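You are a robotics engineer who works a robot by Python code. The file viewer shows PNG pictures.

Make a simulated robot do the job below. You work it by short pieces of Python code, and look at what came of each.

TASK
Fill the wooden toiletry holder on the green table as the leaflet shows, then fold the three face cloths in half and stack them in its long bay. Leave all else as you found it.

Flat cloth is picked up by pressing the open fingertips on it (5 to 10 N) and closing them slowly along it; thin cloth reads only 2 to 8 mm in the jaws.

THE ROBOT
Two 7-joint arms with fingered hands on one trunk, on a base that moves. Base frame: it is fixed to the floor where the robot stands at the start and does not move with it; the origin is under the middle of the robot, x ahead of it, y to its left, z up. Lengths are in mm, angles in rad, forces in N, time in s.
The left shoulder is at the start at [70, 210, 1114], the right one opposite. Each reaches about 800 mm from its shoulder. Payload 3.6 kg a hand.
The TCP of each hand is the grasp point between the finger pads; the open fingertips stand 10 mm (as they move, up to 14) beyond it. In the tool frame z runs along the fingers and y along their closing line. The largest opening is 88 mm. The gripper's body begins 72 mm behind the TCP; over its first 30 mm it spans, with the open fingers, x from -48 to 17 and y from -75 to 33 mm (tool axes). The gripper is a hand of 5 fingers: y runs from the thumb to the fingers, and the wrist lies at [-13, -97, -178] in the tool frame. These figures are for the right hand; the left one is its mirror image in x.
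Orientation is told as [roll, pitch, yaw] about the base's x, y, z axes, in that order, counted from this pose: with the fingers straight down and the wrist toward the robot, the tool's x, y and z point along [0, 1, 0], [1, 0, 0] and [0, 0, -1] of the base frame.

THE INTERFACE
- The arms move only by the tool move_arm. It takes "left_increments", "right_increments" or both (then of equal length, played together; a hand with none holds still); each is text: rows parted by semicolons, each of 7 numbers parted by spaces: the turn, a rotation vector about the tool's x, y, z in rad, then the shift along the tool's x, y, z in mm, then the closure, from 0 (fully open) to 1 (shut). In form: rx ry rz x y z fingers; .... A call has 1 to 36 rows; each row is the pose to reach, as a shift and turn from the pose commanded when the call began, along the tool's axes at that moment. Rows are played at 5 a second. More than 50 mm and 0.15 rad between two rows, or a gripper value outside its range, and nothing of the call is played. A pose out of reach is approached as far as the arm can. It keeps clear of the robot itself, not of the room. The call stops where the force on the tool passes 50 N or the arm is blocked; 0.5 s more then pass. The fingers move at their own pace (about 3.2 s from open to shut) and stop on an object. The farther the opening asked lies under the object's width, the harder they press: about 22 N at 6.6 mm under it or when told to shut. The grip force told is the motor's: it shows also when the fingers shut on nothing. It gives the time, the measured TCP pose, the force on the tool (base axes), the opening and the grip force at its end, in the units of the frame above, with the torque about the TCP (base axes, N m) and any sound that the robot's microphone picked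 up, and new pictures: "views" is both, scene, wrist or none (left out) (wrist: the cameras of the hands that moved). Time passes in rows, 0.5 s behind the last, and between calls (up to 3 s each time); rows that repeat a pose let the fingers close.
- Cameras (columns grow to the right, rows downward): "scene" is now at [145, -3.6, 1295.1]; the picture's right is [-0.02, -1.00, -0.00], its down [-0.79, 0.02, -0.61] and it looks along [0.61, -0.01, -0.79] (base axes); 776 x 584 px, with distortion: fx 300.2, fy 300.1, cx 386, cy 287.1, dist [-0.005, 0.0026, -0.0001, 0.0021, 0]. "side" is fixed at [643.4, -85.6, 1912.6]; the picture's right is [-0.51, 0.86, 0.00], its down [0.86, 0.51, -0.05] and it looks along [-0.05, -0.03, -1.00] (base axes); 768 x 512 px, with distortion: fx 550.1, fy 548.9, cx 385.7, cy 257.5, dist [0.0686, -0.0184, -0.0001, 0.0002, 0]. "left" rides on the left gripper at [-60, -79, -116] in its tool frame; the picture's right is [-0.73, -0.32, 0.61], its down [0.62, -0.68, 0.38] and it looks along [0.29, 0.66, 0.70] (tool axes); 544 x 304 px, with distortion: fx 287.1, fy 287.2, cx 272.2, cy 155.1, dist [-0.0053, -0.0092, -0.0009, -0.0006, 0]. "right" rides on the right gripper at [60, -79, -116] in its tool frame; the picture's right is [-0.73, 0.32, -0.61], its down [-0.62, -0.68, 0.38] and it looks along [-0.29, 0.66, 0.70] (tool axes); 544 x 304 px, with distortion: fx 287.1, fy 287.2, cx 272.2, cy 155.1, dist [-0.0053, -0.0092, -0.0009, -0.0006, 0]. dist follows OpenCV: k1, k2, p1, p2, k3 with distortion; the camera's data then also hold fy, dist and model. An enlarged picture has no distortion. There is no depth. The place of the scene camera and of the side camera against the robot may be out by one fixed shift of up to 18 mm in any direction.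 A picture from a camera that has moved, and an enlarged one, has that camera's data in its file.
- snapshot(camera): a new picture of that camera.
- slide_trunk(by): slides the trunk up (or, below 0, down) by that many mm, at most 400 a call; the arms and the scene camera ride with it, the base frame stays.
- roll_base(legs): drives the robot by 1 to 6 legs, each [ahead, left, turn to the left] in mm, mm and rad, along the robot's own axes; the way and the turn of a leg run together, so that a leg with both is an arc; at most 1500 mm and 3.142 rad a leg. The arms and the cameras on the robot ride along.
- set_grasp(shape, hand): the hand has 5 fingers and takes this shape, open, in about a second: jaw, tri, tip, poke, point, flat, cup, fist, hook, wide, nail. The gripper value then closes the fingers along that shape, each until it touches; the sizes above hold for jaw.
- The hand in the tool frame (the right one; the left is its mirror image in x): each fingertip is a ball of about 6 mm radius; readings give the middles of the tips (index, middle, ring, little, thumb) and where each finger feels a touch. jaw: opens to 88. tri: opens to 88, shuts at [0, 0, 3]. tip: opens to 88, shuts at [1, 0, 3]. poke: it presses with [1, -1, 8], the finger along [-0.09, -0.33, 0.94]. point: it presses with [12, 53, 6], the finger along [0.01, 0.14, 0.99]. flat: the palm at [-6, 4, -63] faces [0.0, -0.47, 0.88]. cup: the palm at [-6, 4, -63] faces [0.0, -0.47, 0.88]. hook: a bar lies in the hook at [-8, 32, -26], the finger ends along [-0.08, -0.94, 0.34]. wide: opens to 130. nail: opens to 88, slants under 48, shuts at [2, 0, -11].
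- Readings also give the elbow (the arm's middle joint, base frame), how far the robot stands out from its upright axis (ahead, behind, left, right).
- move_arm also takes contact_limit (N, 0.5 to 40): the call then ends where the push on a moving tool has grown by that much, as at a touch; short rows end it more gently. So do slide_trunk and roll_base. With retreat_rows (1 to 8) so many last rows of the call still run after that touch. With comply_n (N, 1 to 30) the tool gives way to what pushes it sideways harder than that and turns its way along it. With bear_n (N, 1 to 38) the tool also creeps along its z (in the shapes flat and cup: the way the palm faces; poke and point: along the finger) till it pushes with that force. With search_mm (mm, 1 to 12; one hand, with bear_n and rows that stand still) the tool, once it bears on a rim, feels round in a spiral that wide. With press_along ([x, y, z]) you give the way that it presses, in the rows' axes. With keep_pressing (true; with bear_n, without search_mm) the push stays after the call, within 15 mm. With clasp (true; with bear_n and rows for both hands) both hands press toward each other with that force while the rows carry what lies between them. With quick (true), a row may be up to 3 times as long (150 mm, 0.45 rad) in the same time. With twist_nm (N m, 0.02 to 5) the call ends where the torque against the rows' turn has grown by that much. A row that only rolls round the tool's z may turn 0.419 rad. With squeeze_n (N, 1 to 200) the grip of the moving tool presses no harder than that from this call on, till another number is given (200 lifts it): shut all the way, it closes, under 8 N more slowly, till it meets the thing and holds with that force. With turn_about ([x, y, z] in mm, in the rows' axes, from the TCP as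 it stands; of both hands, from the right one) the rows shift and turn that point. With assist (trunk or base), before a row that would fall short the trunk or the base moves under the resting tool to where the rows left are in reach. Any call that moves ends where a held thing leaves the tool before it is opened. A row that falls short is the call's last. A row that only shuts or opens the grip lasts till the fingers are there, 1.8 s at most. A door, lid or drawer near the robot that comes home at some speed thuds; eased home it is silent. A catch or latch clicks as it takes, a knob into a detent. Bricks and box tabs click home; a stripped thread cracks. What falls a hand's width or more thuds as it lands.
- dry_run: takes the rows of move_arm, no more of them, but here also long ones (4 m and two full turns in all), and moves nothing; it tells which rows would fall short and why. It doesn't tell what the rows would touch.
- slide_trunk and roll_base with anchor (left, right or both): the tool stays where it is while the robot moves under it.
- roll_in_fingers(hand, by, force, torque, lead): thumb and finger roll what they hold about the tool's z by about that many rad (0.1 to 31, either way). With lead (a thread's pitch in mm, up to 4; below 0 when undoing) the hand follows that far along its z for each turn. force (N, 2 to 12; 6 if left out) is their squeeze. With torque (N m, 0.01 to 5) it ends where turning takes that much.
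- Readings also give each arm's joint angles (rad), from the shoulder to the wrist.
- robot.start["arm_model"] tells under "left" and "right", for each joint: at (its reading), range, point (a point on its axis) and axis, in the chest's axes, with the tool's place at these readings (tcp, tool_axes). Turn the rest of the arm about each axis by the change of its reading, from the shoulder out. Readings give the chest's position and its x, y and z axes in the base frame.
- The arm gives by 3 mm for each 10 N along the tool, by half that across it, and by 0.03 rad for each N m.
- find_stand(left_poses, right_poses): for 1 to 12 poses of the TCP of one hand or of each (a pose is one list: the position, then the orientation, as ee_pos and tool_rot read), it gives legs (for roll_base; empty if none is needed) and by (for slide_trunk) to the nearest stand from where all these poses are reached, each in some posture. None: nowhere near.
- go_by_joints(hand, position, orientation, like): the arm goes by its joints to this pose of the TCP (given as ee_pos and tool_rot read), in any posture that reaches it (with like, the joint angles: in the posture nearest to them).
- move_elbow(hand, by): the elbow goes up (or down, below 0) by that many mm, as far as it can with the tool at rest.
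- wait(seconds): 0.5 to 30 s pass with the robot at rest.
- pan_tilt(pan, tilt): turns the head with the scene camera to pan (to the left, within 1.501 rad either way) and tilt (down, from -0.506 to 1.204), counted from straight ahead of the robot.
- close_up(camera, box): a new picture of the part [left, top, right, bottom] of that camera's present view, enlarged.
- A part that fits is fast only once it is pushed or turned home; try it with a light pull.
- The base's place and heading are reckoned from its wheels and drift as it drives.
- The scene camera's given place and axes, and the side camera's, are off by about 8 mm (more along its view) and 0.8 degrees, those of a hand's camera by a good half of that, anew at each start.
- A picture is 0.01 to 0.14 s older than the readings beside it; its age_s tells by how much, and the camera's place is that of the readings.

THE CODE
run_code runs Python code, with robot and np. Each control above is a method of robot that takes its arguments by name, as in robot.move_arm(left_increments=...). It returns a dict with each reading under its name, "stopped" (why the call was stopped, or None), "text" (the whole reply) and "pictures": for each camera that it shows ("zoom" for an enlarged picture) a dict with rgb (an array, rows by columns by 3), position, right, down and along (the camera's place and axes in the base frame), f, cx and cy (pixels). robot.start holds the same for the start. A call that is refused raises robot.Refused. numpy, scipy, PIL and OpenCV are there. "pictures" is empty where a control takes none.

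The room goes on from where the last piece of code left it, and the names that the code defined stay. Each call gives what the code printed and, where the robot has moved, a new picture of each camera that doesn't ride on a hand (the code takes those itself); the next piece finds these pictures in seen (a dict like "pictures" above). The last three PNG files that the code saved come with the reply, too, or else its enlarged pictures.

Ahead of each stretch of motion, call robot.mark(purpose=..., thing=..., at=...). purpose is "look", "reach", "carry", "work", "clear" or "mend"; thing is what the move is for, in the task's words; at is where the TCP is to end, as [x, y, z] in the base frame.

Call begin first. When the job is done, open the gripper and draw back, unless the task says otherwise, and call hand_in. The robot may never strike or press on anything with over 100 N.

Request:
begin()

```text
The code runs in /workdir/runs/start0.
time_s: 0.0
left_ee_pos: [575.4, -12.2, 1062.2]
left_tool_rot: [0.002, 0.003, 0.0]
left_force: [0.0, 0.0, 0.0]
left_ft_torque: [0.0, 0.0, 0.0]
left_grip_width: 87.8
left_finger_force: 0.0
left_shape: jaw
left_fingertips: [[-5.7, 49.3, 2.5], [8.5, 50.1, 3.0], [22.8, 49.4, -0.4], [35.4, 47.8, -16.2], [-0.1, -49.7, 1.6]]
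left_joint angles: [2.128, 0.237, -1.913, 1.517, 1.499, -1.206, 1.306]
left_elbow: [334.0, 256.0, 1267.0]
right_ee_pos: [375.3, -376.3, 1021.3]
right_tool_rot: [0.002, 0.002, 0.0]
right_force: [0.0, 0.0, 0.0]
right_ft_torque: [0.0, 0.0, 0.0]
right_grip_width: 87.8
right_finger_force: 0.0
right_shape: jaw
right_fingertips: [[5.7, 48.5, 2.0], [-9.3, 49.8, 3.0], [-23.2, 50.0, 0.1], [-35.8, 48.4, -16.2], [0.2, -49.9, 0.6]]
right_joint angles: [0.525, 2.225, -0.532, 2.347, 1.695, -0.672, 0.572]
right_elbow: [4.0, -463.0, 1278.0]
trunk travel left (down, up): [-650.0, 290.0]
robot x, y, heading: [1.4, -0.7, -0.0]
stands out: [640.0, 270.0, 320.0, 540.0]
chest position: [2.3, -1.5, 1113.9]
chest axes: [[1.0, 0.0, -0.0021], [0.0, 1.0, 0.0013], [0.0021, -0.0013, 1.0]]
head pan, tilt: [-0.021, 0.911]
at 0 s; pictures: scene, side
```

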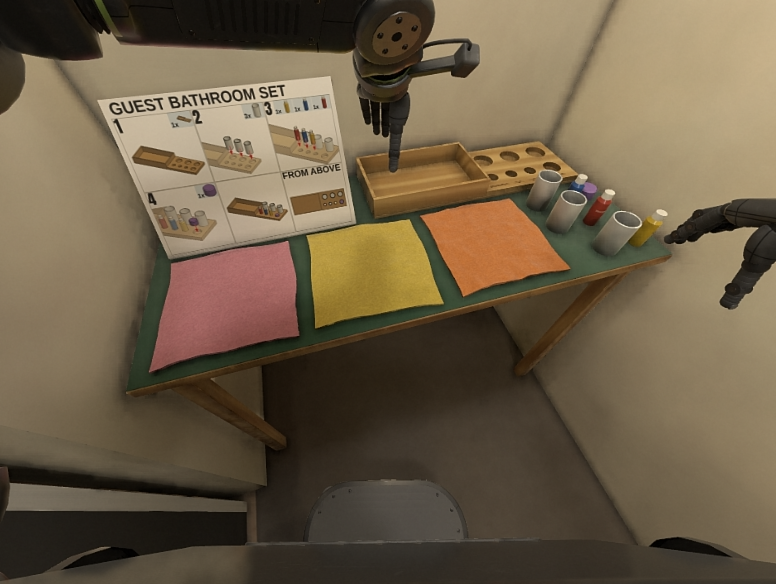

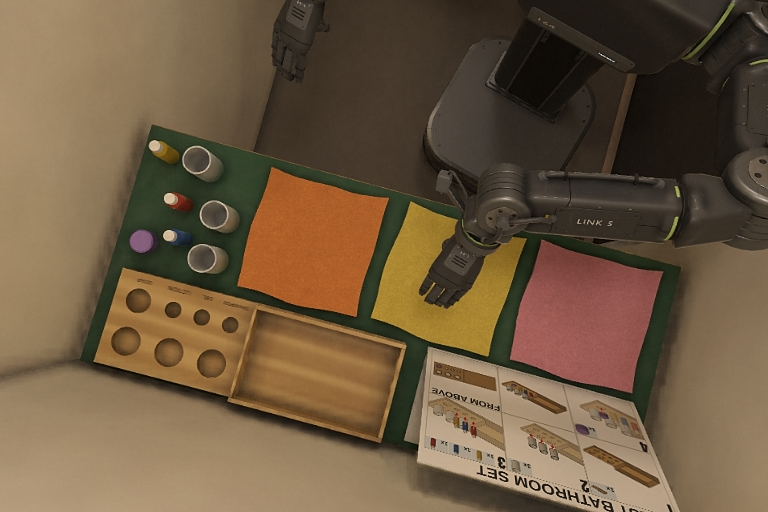

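```python
from PIL import Image
import json
print(robot.start.keys())
for k,v in robot.start['pictures'].items():
    print(k,{a:(b if a!='rgb' else b.shape) for a,b in v.items()})
def save(p,name):
    Image.fromarray(np.asarray(p['rgb']).astype(np.uint8)).save(name)
r=robot.close_up(camera='scene',box=[90,65,370,265]); save(r['pictures']['zoom'],'a.png')
print({a:(b if a!='rgb' else b.shape) for a,b in r['pictures']['zoom'].items()})
r=robot.close_up(camera='side',box=[400,335,690,512]); 
Image.fromarray(np.asarray(r['pictures']['zoom']['rgb']).astype(np.uint8)).rotate(180).save('b.png')
r=robot.close_up(camera='side',box=[70,110,310,410]); save(r['pictures']['zoom'],'c.png')
print(robot.start['arm_model'])
```

```text
dict_keys(['stopped', 'text', 'time_s', 'left_ee_pos', 'left_tool_rot', 'left_force', 'left_ft_torque', 'left_grip_width', 'left_finger_force', 'left_shape', 'left_fingertips', 'left_joint angles', 'left_elbow', 'right_ee_pos', 'right_tool_rot', 'right_force', 'right_ft_torque', 'right_grip_width', 'right_finger_force', 'right_shape', 'right_fingertips', 'right_joint angles', 'right_elbow', 'trunk travel left (down, up)', 'robot x, y, heading', 'stands out', 'chest position', 'chest axes', 'head pan, tilt', 'pictures', 'arm_model'])
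scene {'position': array([ 145. ,   -3.6, 1295.1]), 'right': array([-0.0204, -0.9998, -0.0013]), 'down': array([-0.7915,  0.0169, -0.611 ]), 'along': array([ 0.6109, -0.0115, -0.7916]), 'f': 300.2, 'cx': 386.0, 'cy': 287.1, 'fy': 300.1, 'dist': array([-0.005 ,  0.0026, -0.0001,  0.0021,  0.    ]), 'model': 'radial', 'age_s': 0.014, 'rgb': (584, 776, 3)}
right {'position': array([ 296.5, -316.1, 1139.1]), 'right': array([ 0.3231, -0.7279,  0.6048]), 'down': array([-0.6829, -0.6218, -0.3834]), 'along': array([ 0.6551, -0.2892, -0.698 ]), 'f': 287.1, 'cx': 272.2, 'cy': 155.1, 'fy': 287.2, 'dist': array([-0.0053, -0.0092, -0.0009, -0.0006,  0.    ]), 'model': 'radial', 'age_s': 0.015, 'rgb': (304, 544, 3)}
left {'position': array([ 498. ,  -71.9, 1179.3]), 'right': array([-0.3258, -0.7238, -0.6083]), 'down': array([-0.682 ,  0.6255, -0.3791]), 'along': array([ 0.6549,  0.2912, -0.6974]), 'f': 287.1, 'cx': 272.2, 'cy': 155.1, 'fy': 287.2, 'dist': array([-0.0053, -0.0092, -0.0009, -0.0006,  0.    ]), 'model': 'radial', 'age_s': 0.045, 'rgb': (304, 544, 3)}
side {'position': array([ 643.4,  -85.6, 1912.6]), 'right': array([-0.5072,  0.8618,  0.    ]), 'down': array([ 0.8605,  0.5064, -0.0546]), 'along': array([-0.047 , -0.0277, -0.9985]), 'f': 550.1, 'cx': 385.7, 'cy': 257.5, 'fy': 548.9, 'dist': array([ 0.0686, -0.0184, -0.0001,  0.0002,  0.    ]), 'model': 'radial', 'age_s': 0.046, 'rgb': (512, 768, 3)}
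{'position': array([ 145. ,   -3.6, 1295.1]), 'right': array([-0.0204, -0.9998, -0.0013]), 'down': array([-0.7915,  0.0169, -0.611 ]), 'along': array([ 0.6109, -0.0115, -0.7916]), 'f': 824.5, 'cx': 820.0, 'cy': 628.7, 'age_s': 0.014, 'rgb': (584, 776, 3)}
{'left': {'at': [2.12791, 0.23789, -1.91288, 1.51687, 1.49994, -1.20515, 1.3062], 'range': [[-1.15192, 2.96706], [-0.40143, 2.56563], [-2.56563, 2.56563], [0.03491, 2.51327], [-2.86234, 2.86234], [-1.41372, 1.41372], [-3.00197, 3.00197]], 'point': [[67.7, 143.8, 0.1], [67.7, 211.7, 0.0], [143.5, 233.5, 47.4], [331.1, 257.6, 153.2], [392.6, 181.9, 155.7], [473.8, 3.3, 128.5], [507.0, 3.3, 84.6]], 'axis': [[0.0, -1.0, 0.0013], [-0.5305, 0.0011, 0.8477], [-0.8238, -0.2363, -0.5152], [0.4327, 0.3249, -0.841], [-0.41, 0.9017, 0.1373], [-0.7702, -0.2617, -0.5817], [-0.6028, 0.0009, 0.7979]], 'slides': [False, False, False, False, False, False, False], 'tcp': [570.9, -9.5, -49.2], 'tool_axes': [[0.0003, 1.0, -0.0008], [1.0, -0.0003, 0.0013], [0.0013, -0.0008, -1.0]]}, 'right': {'at': [0.52465, 2.22442, -0.5318, 2.34747, 1.69437, -0.67178, 0.57194], 'range': [[-1.15192, 2.96706], [-0.40143, 2.56563], [-2.56563, 2.56563], [0.03491, 2.51327], [-2.86234, 2.86234], [-1.41372, 1.41372], [-3.00197, 3.00197]], 'point': [[67.7, -140.9, 0.5], [67.7, -208.8, 0.6], [39.5, -281.8, 49.0], [1.5, -461.1, 164.6], [97.4, -452.6, 148.6], [273.6, -386.0, 87.6], [306.9, -386.1, 43.8]], 'axis': [[0.0, -1.0, 0.0013], [-0.8645, -0.0007, -0.5027], [-0.3057, -0.7932, 0.5267], [0.0943, 0.5252, 0.8457], [0.89, 0.3361, -0.308], [0.431, -0.8406, 0.3281], [0.6041, -0.0014, -0.7969]], 'slides': [False, False, False, False, False, False, False], 'tcp': [371.0, -373.7, -89.9], 'tool_axes': [[0.0004, 1.0, -0.0014], [1.0, -0.0004, 0.0029], [0.0029, -0.0014, -1.0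]]}}
at 0 s; pictures: a.png, b.png, c.png
```

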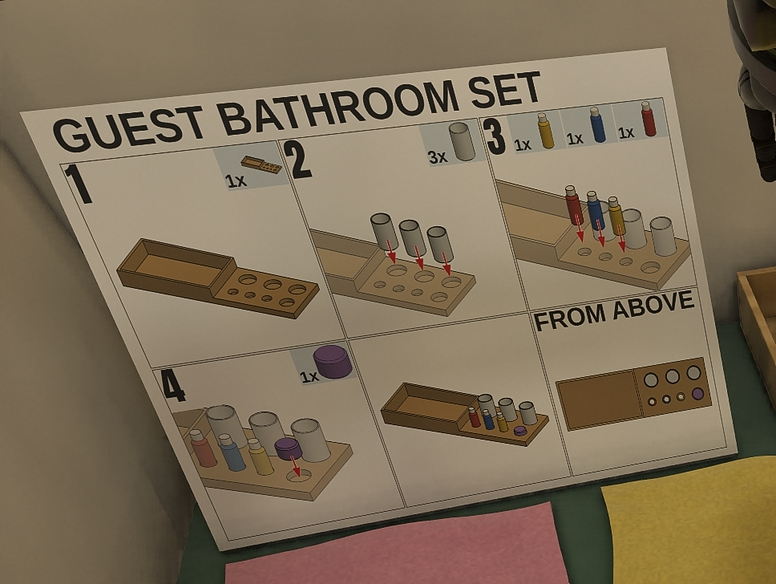

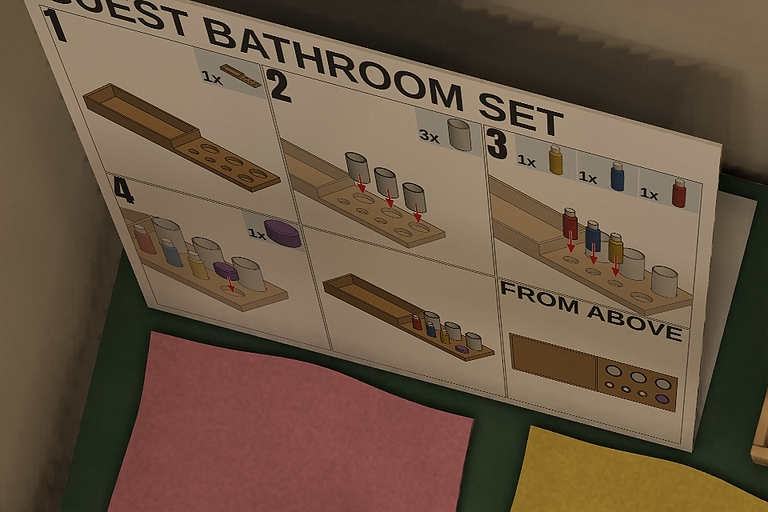

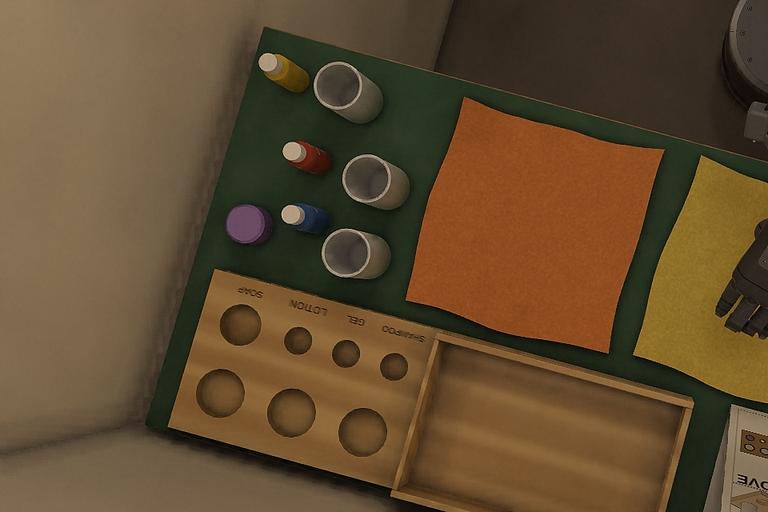

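```python
Z={}
def zoom(cam,box,name,rot=0):
    r=robot.close_up(camera=cam,box=box); p=r['pictures']['zoom']; Z[name]=p
    Image.fromarray(np.asarray(p['rgb']).astype(np.uint8)).rotate(rot).save(name+'.png'); return p
zoom('scene',[255,90,355,175],'a')
zoom('scene',[520,155,680,265],'b')
zoom('scene',[455,130,590,205],'c')
```

```text
at 0 s; pictures: a.png, b.png, c.png
```

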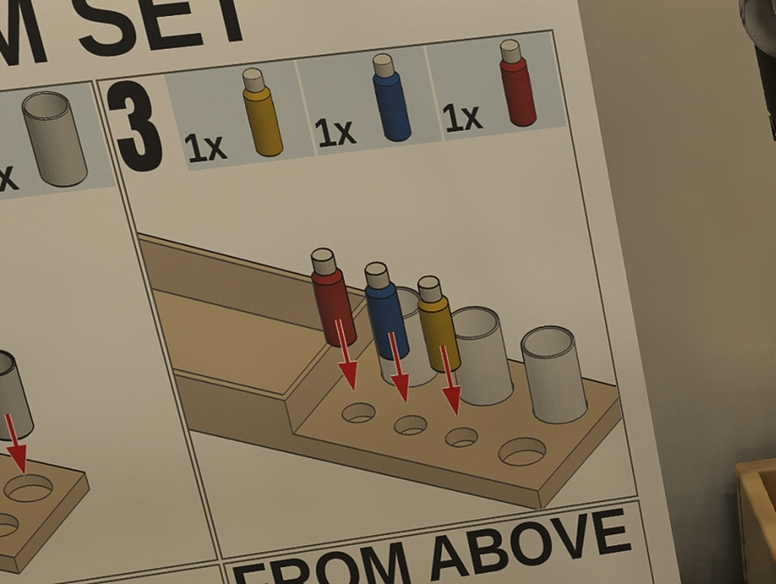

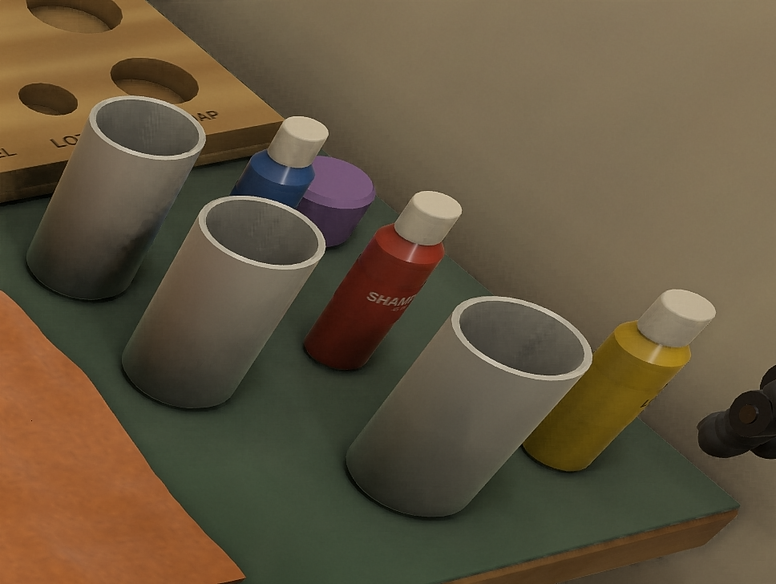

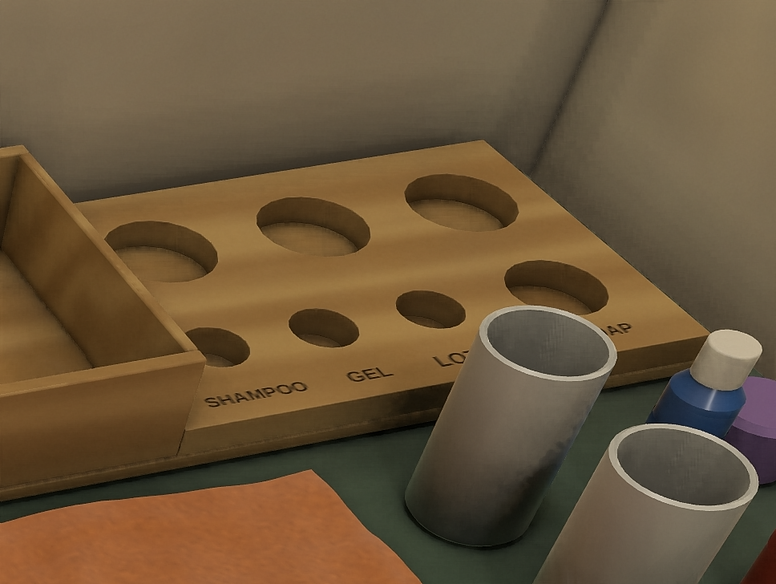

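```python
import cv2, pickle
Z['sc_items']=Z['b']; Z['sc_holder']=Z['c']
def ray(p,u,v):
    x=(u-p['cx'])/p['f']; y=(v-p['cy'])/p.get('fy',p['f'])
    if 'dist' in p:
        K=np.array([[p['f'],0,p['cx']],[0,p.get('fy',p['f']),p['cy']],[0,0,1.]])
        x,y=cv2.undistortPoints(np.array([[[u,v]]],float),K,np.array(p['dist'],float))[0,0]
    d=np.array(p['along'])+x*np.array(p['right'])+y*np.array(p['down'])
    return np.array(p['position'],float),d/np.linalg.norm(d)
def onz(p,u,v,z):
    o,d=ray(p,u,v); return o+d*(z-o[2])/d[2]
def proj(p,X):
    q=np.array(X,float)-p['position']; c=np.array([q@p['right'],q@p['down'],q@p['along']])
    x,y=c[0]/c[2],c[1]/c[2]
    if 'dist' in p:
        k1,k2,p1,p2,k3=p['dist']; r2=x*x+y*y; s=1+k1*r2+k2*r2*r2+k3*r2**3
        x,y=x*s+2*p1*x*y+p2*(r2+2*x*x), y*s+p1*(r2+2*y*y)+2*p2*x*y
    return np.array([p['cx']+p['f']*x,p['cy']+p.get('fy',p['f'])*y])
def tri(*obs):
    A=np.zeros((3,3));b=np.zeros(3);R=[]
    for p,u,v in obs:
        o,d=ray(p,u,v);M=np.eye(3)-np.outer(d,d);A+=M;b+=M@o;R.append((o,M))
    X=np.linalg.solve(A,b)
    return X,[round(float(np.linalg.norm(M@(X-o))),1) for o,M in R]
np.set_printoptions(precision=1,suppress=True,linewidth=150)
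zoom('side',[120,120,300,290],'si_items')
zoom('side',[80,255,270,410],'si_holder')
im=np.vstack([robot.start['pictures'][k]['rgb'] for k in('right','left')]); Image.fromarray(im.astype(np.uint8)).resize((1088,1216)).save('hands.png')
```

```text
at 0 s; pictures: si_items.png, si_holder.png, hands.png
```

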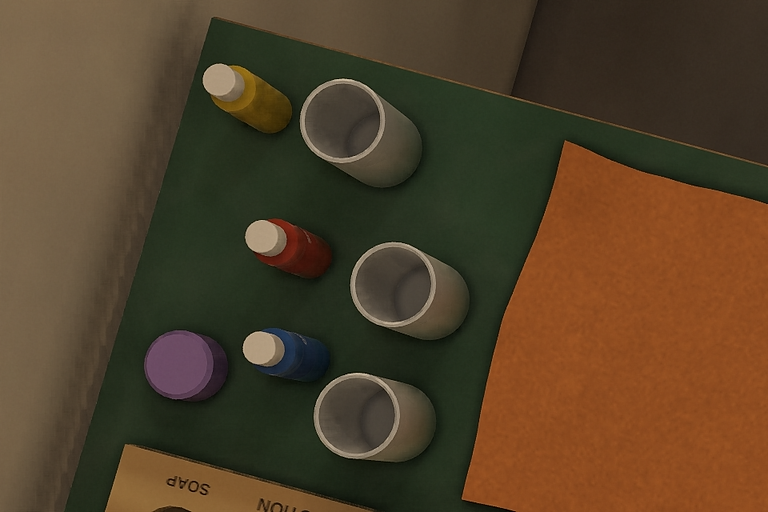

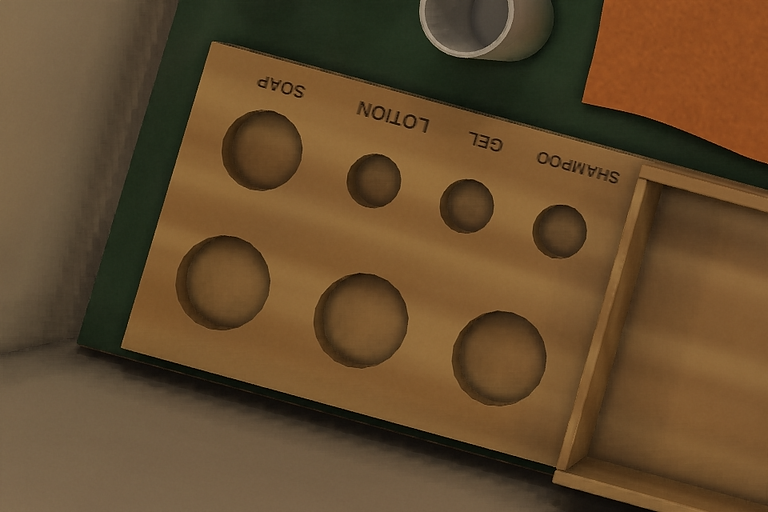

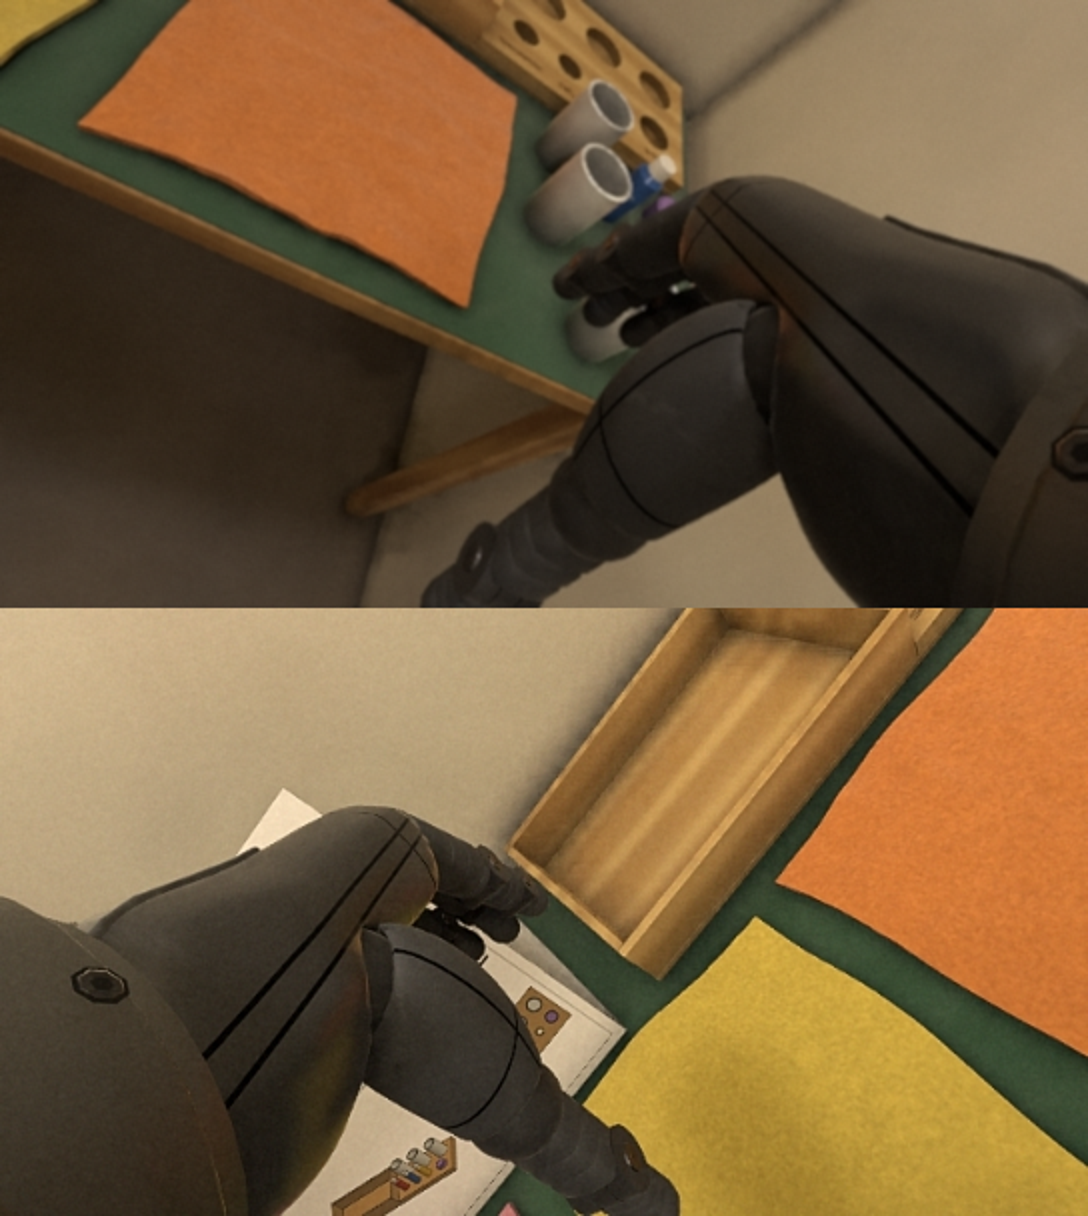

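```python
S0=robot.start['pictures']
pts={'cupA':(('si_items',343,121),('sc_items',522,338)),'cupB':(('si_items',393,284),('sc_items',262,232)),'cupC':(('si_items',357,416),('sc_items',147,128)),
'yel':(('si_items',222,80),('sc_items',687,306)),'red':(('si_items',264,236),('sc_items',437,205)),'blue':(('si_items',262,348),('sc_items',305,128)),'jar':(('si_items',179,365),('sc_items',332,180)),
'H1':(('si_holder',499,358),('sc_holder',160,251)),'H2':(('si_holder',361,320),('sc_holder',313,226)),'H3':(('si_holder',223,283),('sc_holder',461,202)),
'S1':(('si_holder',559,231),('sc_holder',214,347)),'S2':(('si_holder',467,206),('sc_holder',324,328)),'S3':(('si_holder',374,181),('sc_holder',431,309)),'soap':(('si_holder',262,150),('sc_holder',556,288)),
'hfr':(('si_holder',211,42),('sc_holder',709,335)),'hbr':(('si_holder',122,347),('sc_holder',484,140)),
'tfr':(('si_items',212,18),('sc_items',738,507)),'ofr':(('si_items',565,141),('sc_items',245,578)),'obr':(('si_items',463,499),('sc_holder',312,470))}
for k,o in pts.items():
    print(k,*tri(*[(Z[n],u,v) for n,u,v in o]))
sc,si=S0['scene'],S0['side']
for k,a,b in [('pink_nl',(150,372),(663,271)),('pink_nr',(299,335),(542,241)),('pink_fr',(289,241),(510,359)),('pink_fl',(171,263),(633,392)),('y_nl',(315,328),(526,238)),('y_nr',(443,303),(410,202)),('y_fr',(410,220),(372,318)),('y_fl',(307,235),(489,355)),('o_nl',(463,296),(389,198)),('o_nr',(570,268),(271,168)),('o_fr',(511,199),(238,286)),('o_fl',(420,215),(357,316)),('t_nl',(127,392),(681,267)),('bay_nl',(372,198),(405,343)),('bay_fl',(357,158),(381,442)),('bay_fr',(461,142),(228,401)),('bay_nr',(489,179),(257,304)),('leaf_tr',(331,76),(417,462)),('leaf_br',(356,224),(429,347))]:
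    print(k,*tri((sc,*a),(si,*b)))
R,L=S0['right'],S0['left']
print('R o_nl',tri((R,80/2,124/2),(sc,463,296)),tri((R,80/2,124/2),(si,389,198)))
print('R o_nr',tri((R,468/2,307/2),(sc,570,268)),tri((R,468/2,307/2),(si,271,168)))
print('R o_fr',tri((R,517/2,97/2),(sc,511,199)),tri((R,517/2,97/2),(si,238,286)))
print('L o_fl',tri((L,777/2,(881-608)/2),(sc,420,215)),tri((L,777/2,(881-608)/2),(si,357,316)))
```

```text
cupA [ 617.6 -506.1  894.1] [2.0, 2.0]
cupB [ 688.6 -424.8  896.7] [2.7, 2.7]
cupC [ 768.8 -400.9  898.1] [2.7, 2.7]
yel [ 633.7 -583.3  896.6] [1.7, 1.7]
red [ 703.2 -508.3  899.3] [2.1, 2.1]
blue [ 762.3 -472.2  901.3] [2.2, 2.2]
jar [ 805.6 -535.1  842.9] [2.1, 2.1]
H1 [ 938.  -295.3  843.4] [3.9, 3.9]
H2 [ 960.1 -376.3  843.1] [3.5, 3.5]
H3 [ 982.8 -457.4  842.4] [2.9, 2.9]
S1 [ 858.4 -303.7  841.4] [4.0, 4.0]
S2 [ 873.2 -358.3  841.2] [3.4, 3.4]
S3 [ 888.3 -413.1  841. ] [3.0, 3.0]
soap [ 906.4 -479.4  840.2] [2.9, 2.9]
hfr [ 868.6 -539.3  838. ] [3.2, 3.2]
hbr [1043.3 -488.4  843.6] [2.5, 2.5]
tfr [ 600.8 -654.8  806.6] [2.7, 2.7]
ofr [ 552.7 -402.   818.1] [3.3, 3.3]
obr [ 789.2 -335.4  823.7] [3.3, 3.3]
pink_nl [339.6 365.9 832.2] [6.5, 6.5]
pink_nr [405.9 140.  822.2] [6.1, 6.1]
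pink_fr [639.6 198.3 828.3] [5.3, 5.3]
pink_fl [572.6 427.4 835.4] [6.5, 6.5]
y_nl [417.4 110.9 825.7] [7.5, 7.5]
y_nr [ 472.2 -125.3  816.5] [5.5, 5.5]
y_fr [709.2 -75.2 824.5] [3.3, 3.3]
y_fl [653.8 159.  832.2] [5.6, 5.6]
o_nl [ 486.9 -166.   818. ] [5.1, 5.1]
o_nr [ 555.  -402.1  818. ] [3.2, 3.2]
o_fr [ 788.4 -337.3  822.5] [0.7, 0.7]
o_fl [ 720.8 -101.1  829.6] [4.7, 4.7]
t_nl [312.  395.9 821.6] [6.6, 6.6]
bay_nl [714.2   7.1 884.2] [9.7, 9.7]
bay_fl [891.5  54.  881.2] [3.7, 3.7]
bay_fr [ 969.5 -228.7  881. ] [0.8, 0.8]
bay_nr [ 793.3 -272.   877.5] [5.5, 5.5]
leaf_tr [ 841.    88.2 1080.5] [4.0, 4.0]
leaf_br [701.   52.  821.7] [5.1, 5.1]
R o_nl (array([ 485.9, -161.4,  816.1]), [2.8, 2.8]) (array([ 483.2, -167.5,  819.6]), [4.1, 4.1])
R o_nr (array([ 548.3, -392.8,  824.3]), [1.6, 1.6]) (array([ 553.2, -399.8,  817.4]), [5.2, 5.2])
R o_fr (array([ 773.2, -329.1,  830.4]), [2.8, 2.8]) (array([ 787.8, -333.8,  819.1]), [4.8, 4.8])
L o_fl (array([702.8, -90.4, 845.6]), [3.0, 3.0]) (array([721.4, -97.4, 816.2]), [8.6, 8.6])
at 0 s; pictures: none, as the robot has not moved
```

```python
th=np.radians(15.4); Uv=np.array([np.cos(th),np.sin(th),0]); Vv=np.array([-np.sin(th),np.cos(th),0])
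def uv(X): X=np.array(X); return np.array([X@Uv,X@Vv,X[2]])
def xy(u,v,z): return u*Uv+v*Vv+np.array([0,0,z])
for n,p,a in [('rwall',sc,(497,310)),('rwall',sc,(560,405)),('rwall',sc,(640,538)),('rwall_si',si,(255,148)),('rwall_si',si,(272,85)),('legR',sc,(520,373)),('legL',sc,(283,447)),('lwall',sc,(263,370)),('lwall',sc,(266,485)),('lthing',sc,(255,540))]:
    print(n,uv(onz(p,*a,0)))
for z in (200,250,300):
    print('base',z,onz(sc,385,480,z),onz(si,430,120,z),onz(sc,310,520,z),onz(sc,465,520,z))
for z in (700,750,800):
    print('dark',z,uv(onz(si,632,75,z)),uv(onz(si,610,170,z)),uv(onz(sc,247,500,z)),uv(onz(sc,247,540,z)))
p=robot.snapshot(camera='side')['pictures']['side']; im=cv2.resize(np.clip(p['rgb']*1.6,0,255).astype(np.uint8),None,fx=2,fy=2,interpolation=cv2.INTER_CUBIC); Image.fromarray(im).save('a.png')
p=robot.snapshot(camera='scene')['pictures']['scene']; im=cv2.resize(np.clip(p['rgb']*1.4,0,255).astype(np.uint8),None,fx=2,fy=2,interpolation=cv2.INTER_CUBIC); Image.fromarray(im).save('b.png')
```

```text
rwall [ 791.7 -829.3    0. ]
rwall [ 293.3 -843.2    0. ]
rwall [-147.  -828.4    0. ]
rwall_si [ 244.4 -822.1    0. ]
rwall_si [  13.8 -824.1    0. ]
legR [ 462.7 -759.2    0. ]
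legL [461.9 280.7   0. ]
lwall [803.8 340.7   0. ]
lwall [353.8 350.7   0. ]
lthing [207.4 394.    0. ]
base 200 [238.6  -0.3 200. ] [ 117.9 -233.2  200. ] [144.7 218.6 200. ] [ 136.8 -228.7  200. ]
base 250 [234.3  -0.4 250. ] [ 133.3 -228.9  250. ] [144.7 208.4 250. ] [ 137.1 -218.4  250. ]
base 300 [230.   -0.6 300. ] [ 148.6 -224.6  300. ] [144.8 198.3 300. ] [ 137.5 -208.1  300. ]
dark 700 [  2.3 148.7 700. ] [218.8 155.4 700. ] [225.4 169.2 700. ] [173.8 170.1 700. ]
dark 750 [ 26.8 132.1 750. ] [234.4 138.6 750. ] [218.1 151.5 750. ] [170.9 152.2 750. ]
dark 800 [ 51.4 115.6 800. ] [250.  121.7 800. ] [210.9 133.8 800. ] [167.9 134.4 800. ]
at 0 s; pictures: a.png, b.png
```

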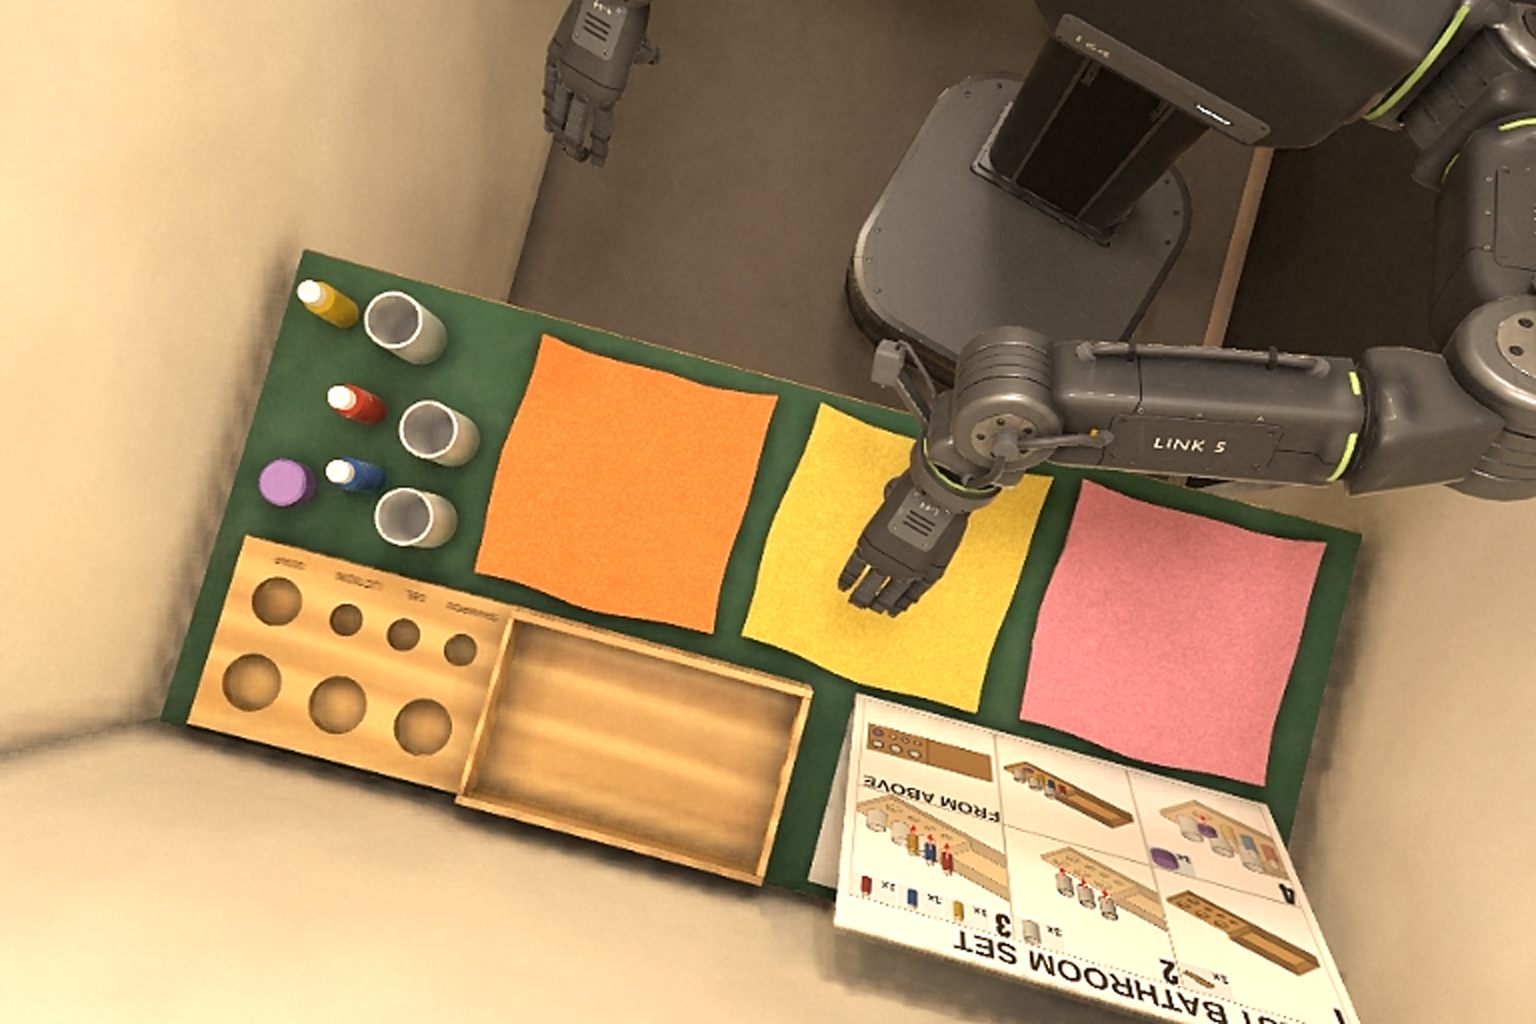

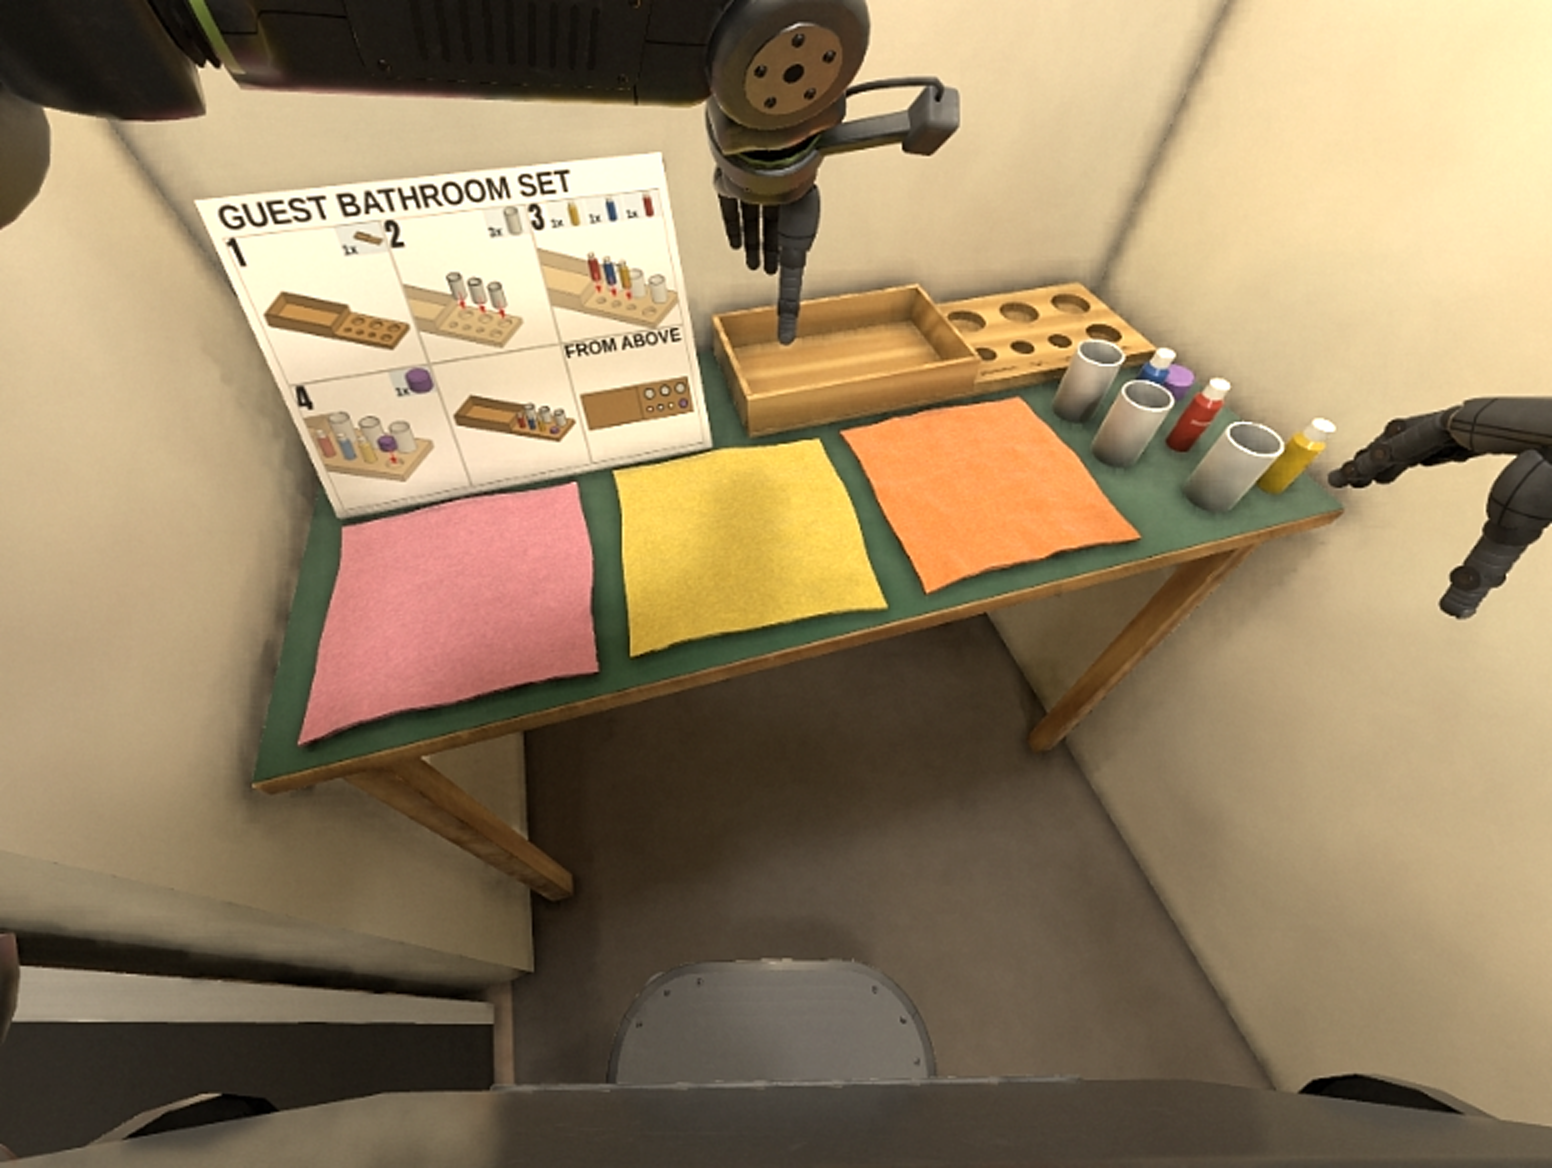

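```python
from scipy.spatial.transform import Rotation as Rot
from scipy.optimize import least_squares
R0=np.array([[0,1,0],[1,0,0],[0,0,-1.]]).T
def rpy2R(r): return Rot.from_euler('xyz',r).as_matrix()@R0
def R2rpy(R): return Rot.from_matrix(R@R0.T).as_euler('xyz')
AM=robot.start['arm_model']
def fk(h,q):
    m=AM[h]; R=np.eye(3); t=np.zeros(3); P=[]
    for i in range(7):
        a=np.array(m['axis'][i]); a=a/np.linalg.norm(a); p=np.array(m['point'][i])
        P.append(R@p+t)
        Ri=Rot.from_rotvec(a*(q[i]-m['at'][i])).as_matrix()
        t=R@(p-Ri@p)+t; R=R@Ri
    return R@np.array(m['tcp'])+t, R@np.array(m['tool_axes']).T, np.array(P)
def ik(h,p,R,q0,w=0.0,elb=None):
    lo,hi=np.array(AM[h]['range']).T
    def f(q):
        t,Rq,P=fk(h,q); r=[t-p,300*Rot.from_matrix(Rq@R.T).as_rotvec(),0.3*(q-q0)]
        if elb is not None: r.append(0.01*(P[3]-elb))
        return np.concatenate(r)
    s=least_squares(f,np.clip(q0,lo+.02,hi-.02),bounds=(lo+.01,hi-.01)); t,Rq,P=fk(h,s.x)
    return s.x,np.linalg.norm(s.fun[:6]),P
np.set_printoptions(precision=2,suppress=True,linewidth=150)
qR=np.array(robot.start['right_joint angles']); qL=np.array(robot.start['left_joint angles'])
T=[(551,-593,885),(551,-593,960),(826,-702,960),(826,-702,890),(461,-652,885),(456,-731,885),(456,-731,960),(634,-730,840),(746,-703,845)]
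for U0,V0,dz in [(170,-230,0),(190,-240,50),(190,-240,100)]:
    print(U0,V0,dz); q=qR
    for t in T:
        q,e,P=ik('right',np.array(t)-[U0,V0,1114+dz],rpy2R([0,0,-0.15]),q)
        print('  ',t,round(e,1),q,P[3]+[U0,V0,1114+dz])
print(robot.find_stand(right_poses=[list(xy(*t))+[0,0,th-0.15] for t in T])['text'])
print(robot.dry_run(right_increments='0 0 0 -50 200 100 0')['text'])
print('back wall',uv(tri((sc,553,140),(si,80,360))[0]))
for a in [(570,97),(612,5)]:
    o,d=ray(sc,*a); o=uv(o); d=uv(d); print(o+d*(-820-o[1])/d[1])
for a in [(0,377),(40,368)]:
    o,d=ray(si,*a); o=uv(o); d=uv(d); print(o+d*(-820-o[1])/d[1])
```

```text
170 -230 0
   (551, -593, 885) 0.0 [ 0.47  1.83 -0.81  2.41  0.83 -0.83  1.21] [ 228.91 -740.55 1176.29]
   (551, -593, 960) 0.0 [ 0.56  1.95 -0.64  2.42  1.19 -0.89  1.03] [ 206.2  -730.18 1209.67]
   (826, -702, 960) 0.0 [ 1.28  0.89 -0.89  0.97  1.08 -1.19  0.12] [ 445.38 -662.63 1073.36]
   (826, -702, 890) 0.0 [ 1.15  0.88 -0.9   0.96  1.08 -1.05  0.12] [ 439.2  -661.3  1045.15]
   (461, -652, 885) 0.0 [ 1.23  2.18 -1.6   2.47  1.   -0.68  0.74] [  95.15 -707.32 1164.75]
   (456, -731, 885) 0.0 [ 1.22  2.21 -1.6   2.22  1.38 -0.57  0.28] [  86.73 -702.01 1168.19]
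   (456, -731, 960) 0.0 [ 1.26  2.28 -1.36  2.23  1.61 -0.79  0.16] [  70.6  -690.67 1174.43]
   (634, -730, 840) 0.0 [ 1.15  1.59 -1.47  1.76  1.21 -0.66  0.51] [ 258.83 -746.14 1108.73]
   (746, -703, 845) 0.0 [ 1.25  1.23 -1.44  1.4   1.23 -0.78  0.44] [ 361.61 -718.57 1078.35]
190 -240 50
   (551, -593, 885) 0.0 [ 0.43  1.77 -0.98  2.43  0.54 -0.82  1.39] [ 256.77 -754.2  1205.43]
   (551, -593, 960) 0.0 [ 0.5   1.94 -0.79  2.5   0.89 -0.82  1.24] [ 231.75 -742.4  1254.38]
   (826, -702, 960) 0.0 [ 1.13  0.97 -0.9   1.15  1.08 -1.1   0.23] [ 438.38 -689.85 1099.93]
   (826, -702, 890) 0.0 [ 1.01  0.94 -0.92  1.08  1.07 -0.95  0.23] [ 436.31 -683.24 1074.76]
   (461, -652, 885) 0.0 [ 1.23  2.15 -1.84  2.48  0.65 -0.6   0.94] [ 118.14 -720.36 1206.1 ]
   (456, -731, 885) 0.0 [ 0.91  2.17 -1.64  2.23  0.92 -0.26  0.73] [ 138.36 -717.98 1255.39]
   (456, -731, 960) 0.0 [ 0.95  2.33 -1.43  2.3   1.51 -0.42  0.25] [ 104.59 -690.79 1278.35]
   (634, -730, 840) 0.0 [ 0.95  1.59 -1.44  1.78  1.02 -0.52  0.7 ] [ 279.09 -756.01 1154.33]
   (746, -703, 845) 0.0 [ 1.09  1.25 -1.4   1.45  1.11 -0.69  0.56] [ 371.14 -730.35 1111.7 ]
190 -240 100
   (551, -593, 885) 0.0 [ 0.28  1.66 -0.97  2.35  0.34 -0.81  1.48] [ 272.51 -756.46 1222.62]
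   (551, -593, 960) 0.0 [ 0.35  1.85 -0.83  2.47  0.63 -0.8   1.39] [ 254.   -749.44 1281.94]
   (826, -702, 960) 0.0 [ 1.02  0.94 -0.86  1.11  1.05 -1.01  0.22] [ 436.34 -684.32 1127.71]
   (826, -702, 890) 0.0 [ 0.93  0.88 -0.88  0.99  1.04 -0.85  0.19] [ 439.25 -670.98 1102.31]
   (461, -652, 885) 0.0 [ 1.29  2.04 -2.06  2.39  0.35 -0.56  1.15] [ 141.45 -733.48 1234.27]
   (456, -731, 885) 0.0 [ 1.02  2.06 -1.84  2.16  0.53 -0.25  1.03] [ 151.94 -732.83 1270.13]
   (456, -731, 960) 0.0 [ 0.62  2.24 -1.43  2.26  0.74 -0.14  1.03] [ 162.64 -706.55 1354.13]
   (634, -730, 840) 0.0 [ 0.76  1.5  -1.36  1.69  0.87 -0.43  0.82] [ 296.17 -752.88 1183.04]
   (746, -703, 845) 0.0 [ 0.95  1.17 -1.33  1.35  1.06 -0.6   0.56] [ 379.22 -720.78 1135.89]
legs: [[450.0, 0.0, 0.0], [0.0, 0.0, 0.262]]
by: 0.0
every row is in reach
right fingertips at the last pose, as now bent (base frame): [[623.0, -420.0, 920.0], [624.0, -434.0, 919.0], [624.0, -448.0, 922.0], [622.0, -461.0, 938.0], [524.0, -425.0, 921.0]]
back wall [ 874.63 -782.43  842.81]
[ 907.84 -820.    945.45]
[ 903.38 -820.   1140.56]
[ 899.18 -820.    984.73]
[ 899.85 -820.    882.75]
at 0 s; pictures: scene, side
```

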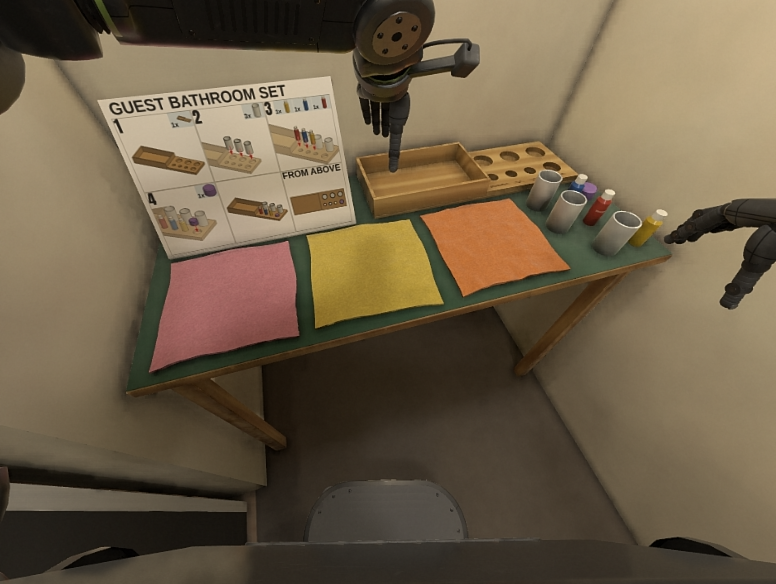

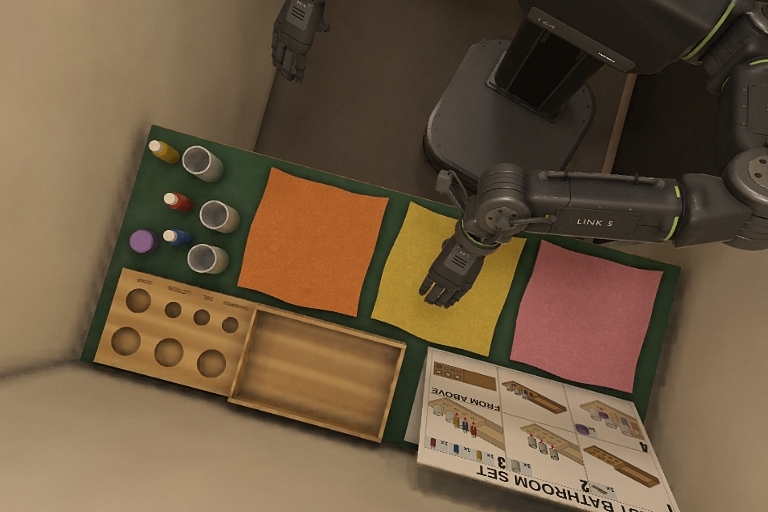

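```python
from scipy.ndimage import map_coordinates, gaussian_filter, gaussian_filter1d
def projN(p,X):
    X=np.atleast_2d(X); q=X-p['position']; z=q@p['along']; x=(q@p['right'])/z; y=(q@p['down'])/z
    if 'dist' in p:
        k1,k2,p1,p2,k3=p['dist']; r2=x*x+y*y; s=1+k1*r2+k2*r2*r2+k3*r2**3
        x,y=x*s+2*p1*x*y+p2*(r2+2*x*x), y*s+p1*(r2+2*y*y)+2*p2*x*y
    return np.c_[p['cx']+p['f']*x,p['cy']+p.get('fy',p['f'])*y]
def fitcirc(p,uv0,z,r0,pol=1,span=4.0,it=3,chan=None,sector=None):
    g=gaussian_filter(np.log(8+np.asarray(p['rgb'],float).mean(2)) if chan is None else chan,0.8)
    c=onz(p,*uv0,z); r=r0; a=np.linspace(0,2*np.pi,72,endpoint=False)
    if sector is not None: a=np.linspace(*sector,72)
    D=np.c_[np.cos(a),np.sin(a),0*a]
    for k in range(it):
        s=np.linspace(-span,span,65); E=[]
        for d in D:
            P=projN(p,c+np.outer(r+s,d))
            if P.min()<0 or P[:,0].max()>g.shape[1]-1 or P[:,1].max()>g.shape[0]-1: continue
            v=map_coordinates(g,[P[:,1],P[:,0]],order=1); dv=pol*gaussian_filter1d(v,1.5,order=1); i=np.argmax(dv[2:-2])+2
            E.append(c+(r+s[i])*d)
        E=np.array(E)
        so=least_squares(lambda w:np.hypot(E[:,0]-w[0],E[:,1]-w[1])-w[2],[c[0],c[1],r],loss='cauchy',f_scale=0.3)
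        c=np.array([so.x[0],so.x[1],z]); r=so.x[2]; span=max(span*0.6,1.5)
    return c,r,float(np.mean(np.abs(so.fun)<0.5)),E
def zoomat(cam,X,half,ref=None):
    p=ref or robot.snapshot(camera=cam)['pictures'][cam]; H,W=p['rgb'].shape[:2]
    c=projN(p,X)[0]; hw=half; hh=half*H/W
    l=int(np.clip(c[0]-hw,0,W-2*hw)); t=int(np.clip(c[1]-hh,0,H-2*hh))
    return robot.close_up(camera=cam,box=[l,t,int(l+2*hw),int(t+2*hh)])['pictures']['zoom']
def draw(p,circs,scale=1):
    im=np.ascontiguousarray(np.asarray(p['rgb']).astype(np.uint8)); 
    if scale!=1: im=cv2.resize(im,None,fx=scale,fy=scale,interpolation=cv2.INTER_CUBIC)
    a=np.linspace(0,2*np.pi,36)
    for c,r in circs:
        for q in projN(p,c+r*np.c_[np.cos(a),np.sin(a),0*a]):
            if np.all(np.abs(q)<5000): cv2.circle(im,(int(round((q[0]+.5)*scale-.5)),int(round((q[1]+.5)*scale-.5))),1,(0,255,255),-1)
    return im
OBS=[] # (name, camera, stand, pic(no rgb), u, v, sigma px)
def addobs(name,cam,stand,p,u,v,sig=1.0): OBS.append((name,cam,stand,{k:w for k,w in p.items() if k!='rgb'},float(u),float(v),sig))
RAD={'cupA':23,'cupB':23,'cupC':23,'H1':28,'H2':28,'H3':28,'S1':16,'S2':16,'S3':16,'soap':24}
ims={}
for k in RAD:
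    z=897 if k.startswith('cup') else 842
    for n,u,v in pts[k]:
        c,r,q,E=fitcirc(Z[n],(u,v),z,RAD[k]); print(k,n,c,round(r,2),q)
        ims.setdefault(n,[]).append((c,r))
        addobs(k,'side' if n.startswith('si') else 'scene',0,Z[n],*projN(Z[n],c)[0])
Image.fromarray(np.vstack([draw(Z[n],ims[n]) for n in('si_items','si_holder')])).save('a.png')
Image.fromarray(np.vstack([draw(Z[n],ims[n]) for n in('sc_items','sc_holder')])).save('b.png')
Z['r0']=robot.close_up(camera='right',box=[220,0,400,125])['pictures']['zoom']
Image.fromarray(draw(Z['r0'],[],2)).save('c.png')
```

```text
cupA si_items [ 616.52 -507.49  897.  ] 23.27 1.0
cupA sc_items [ 615.33 -500.03  897.  ] 23.39 0.9861111111111112
cupB si_items [ 687.5  -427.42  897.  ] 23.28 1.0
cupB sc_items [ 689.   -421.16  897.  ] 23.52 0.9444444444444444
cupC si_items [ 767.7  -404.45  897.  ] 23.28 1.0
cupC sc_items [ 771.88 -399.29  897.  ] 23.57 0.9166666666666666
H1 si_holder [ 937.55 -299.49  842.  ] 27.4 1.0
H1 sc_holder [ 940.88 -291.82  842.  ] 28.0 0.6944444444444444
H2 si_holder [ 959.65 -380.16  842.  ] 27.39 1.0
H2 sc_holder [ 962.48 -373.34  842.  ] 27.73 0.875
H3 si_holder [ 981.83 -460.88  842.  ] 27.41 1.0
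H3 sc_holder [ 983.79 -454.53  842.  ] 27.75 0.7777777777777778
S1 si_holder [ 857.1  -307.38  842.  ] 15.79 1.0
S1 sc_holder [ 857.94 -299.05  842.  ] 16.1 0.7083333333333334
S2 si_holder [ 871.98 -361.75  842.  ] 15.81 1.0
S2 sc_holder [ 872.53 -353.85  842.  ] 15.96 0.9583333333333334
S3 si_holder [ 886.94 -416.17  842.  ] 15.82 1.0
S3 sc_holder [ 887.01 -408.56  842.  ] 15.96 0.9861111111111112
soap si_holder [ 904.94 -481.86  842.  ] 23.54 1.0
soap sc_holder [ 904.53 -474.36  842.  ] 23.68 0.8055555555555556
at 0 s; pictures: a.png, b.png, c.png
```

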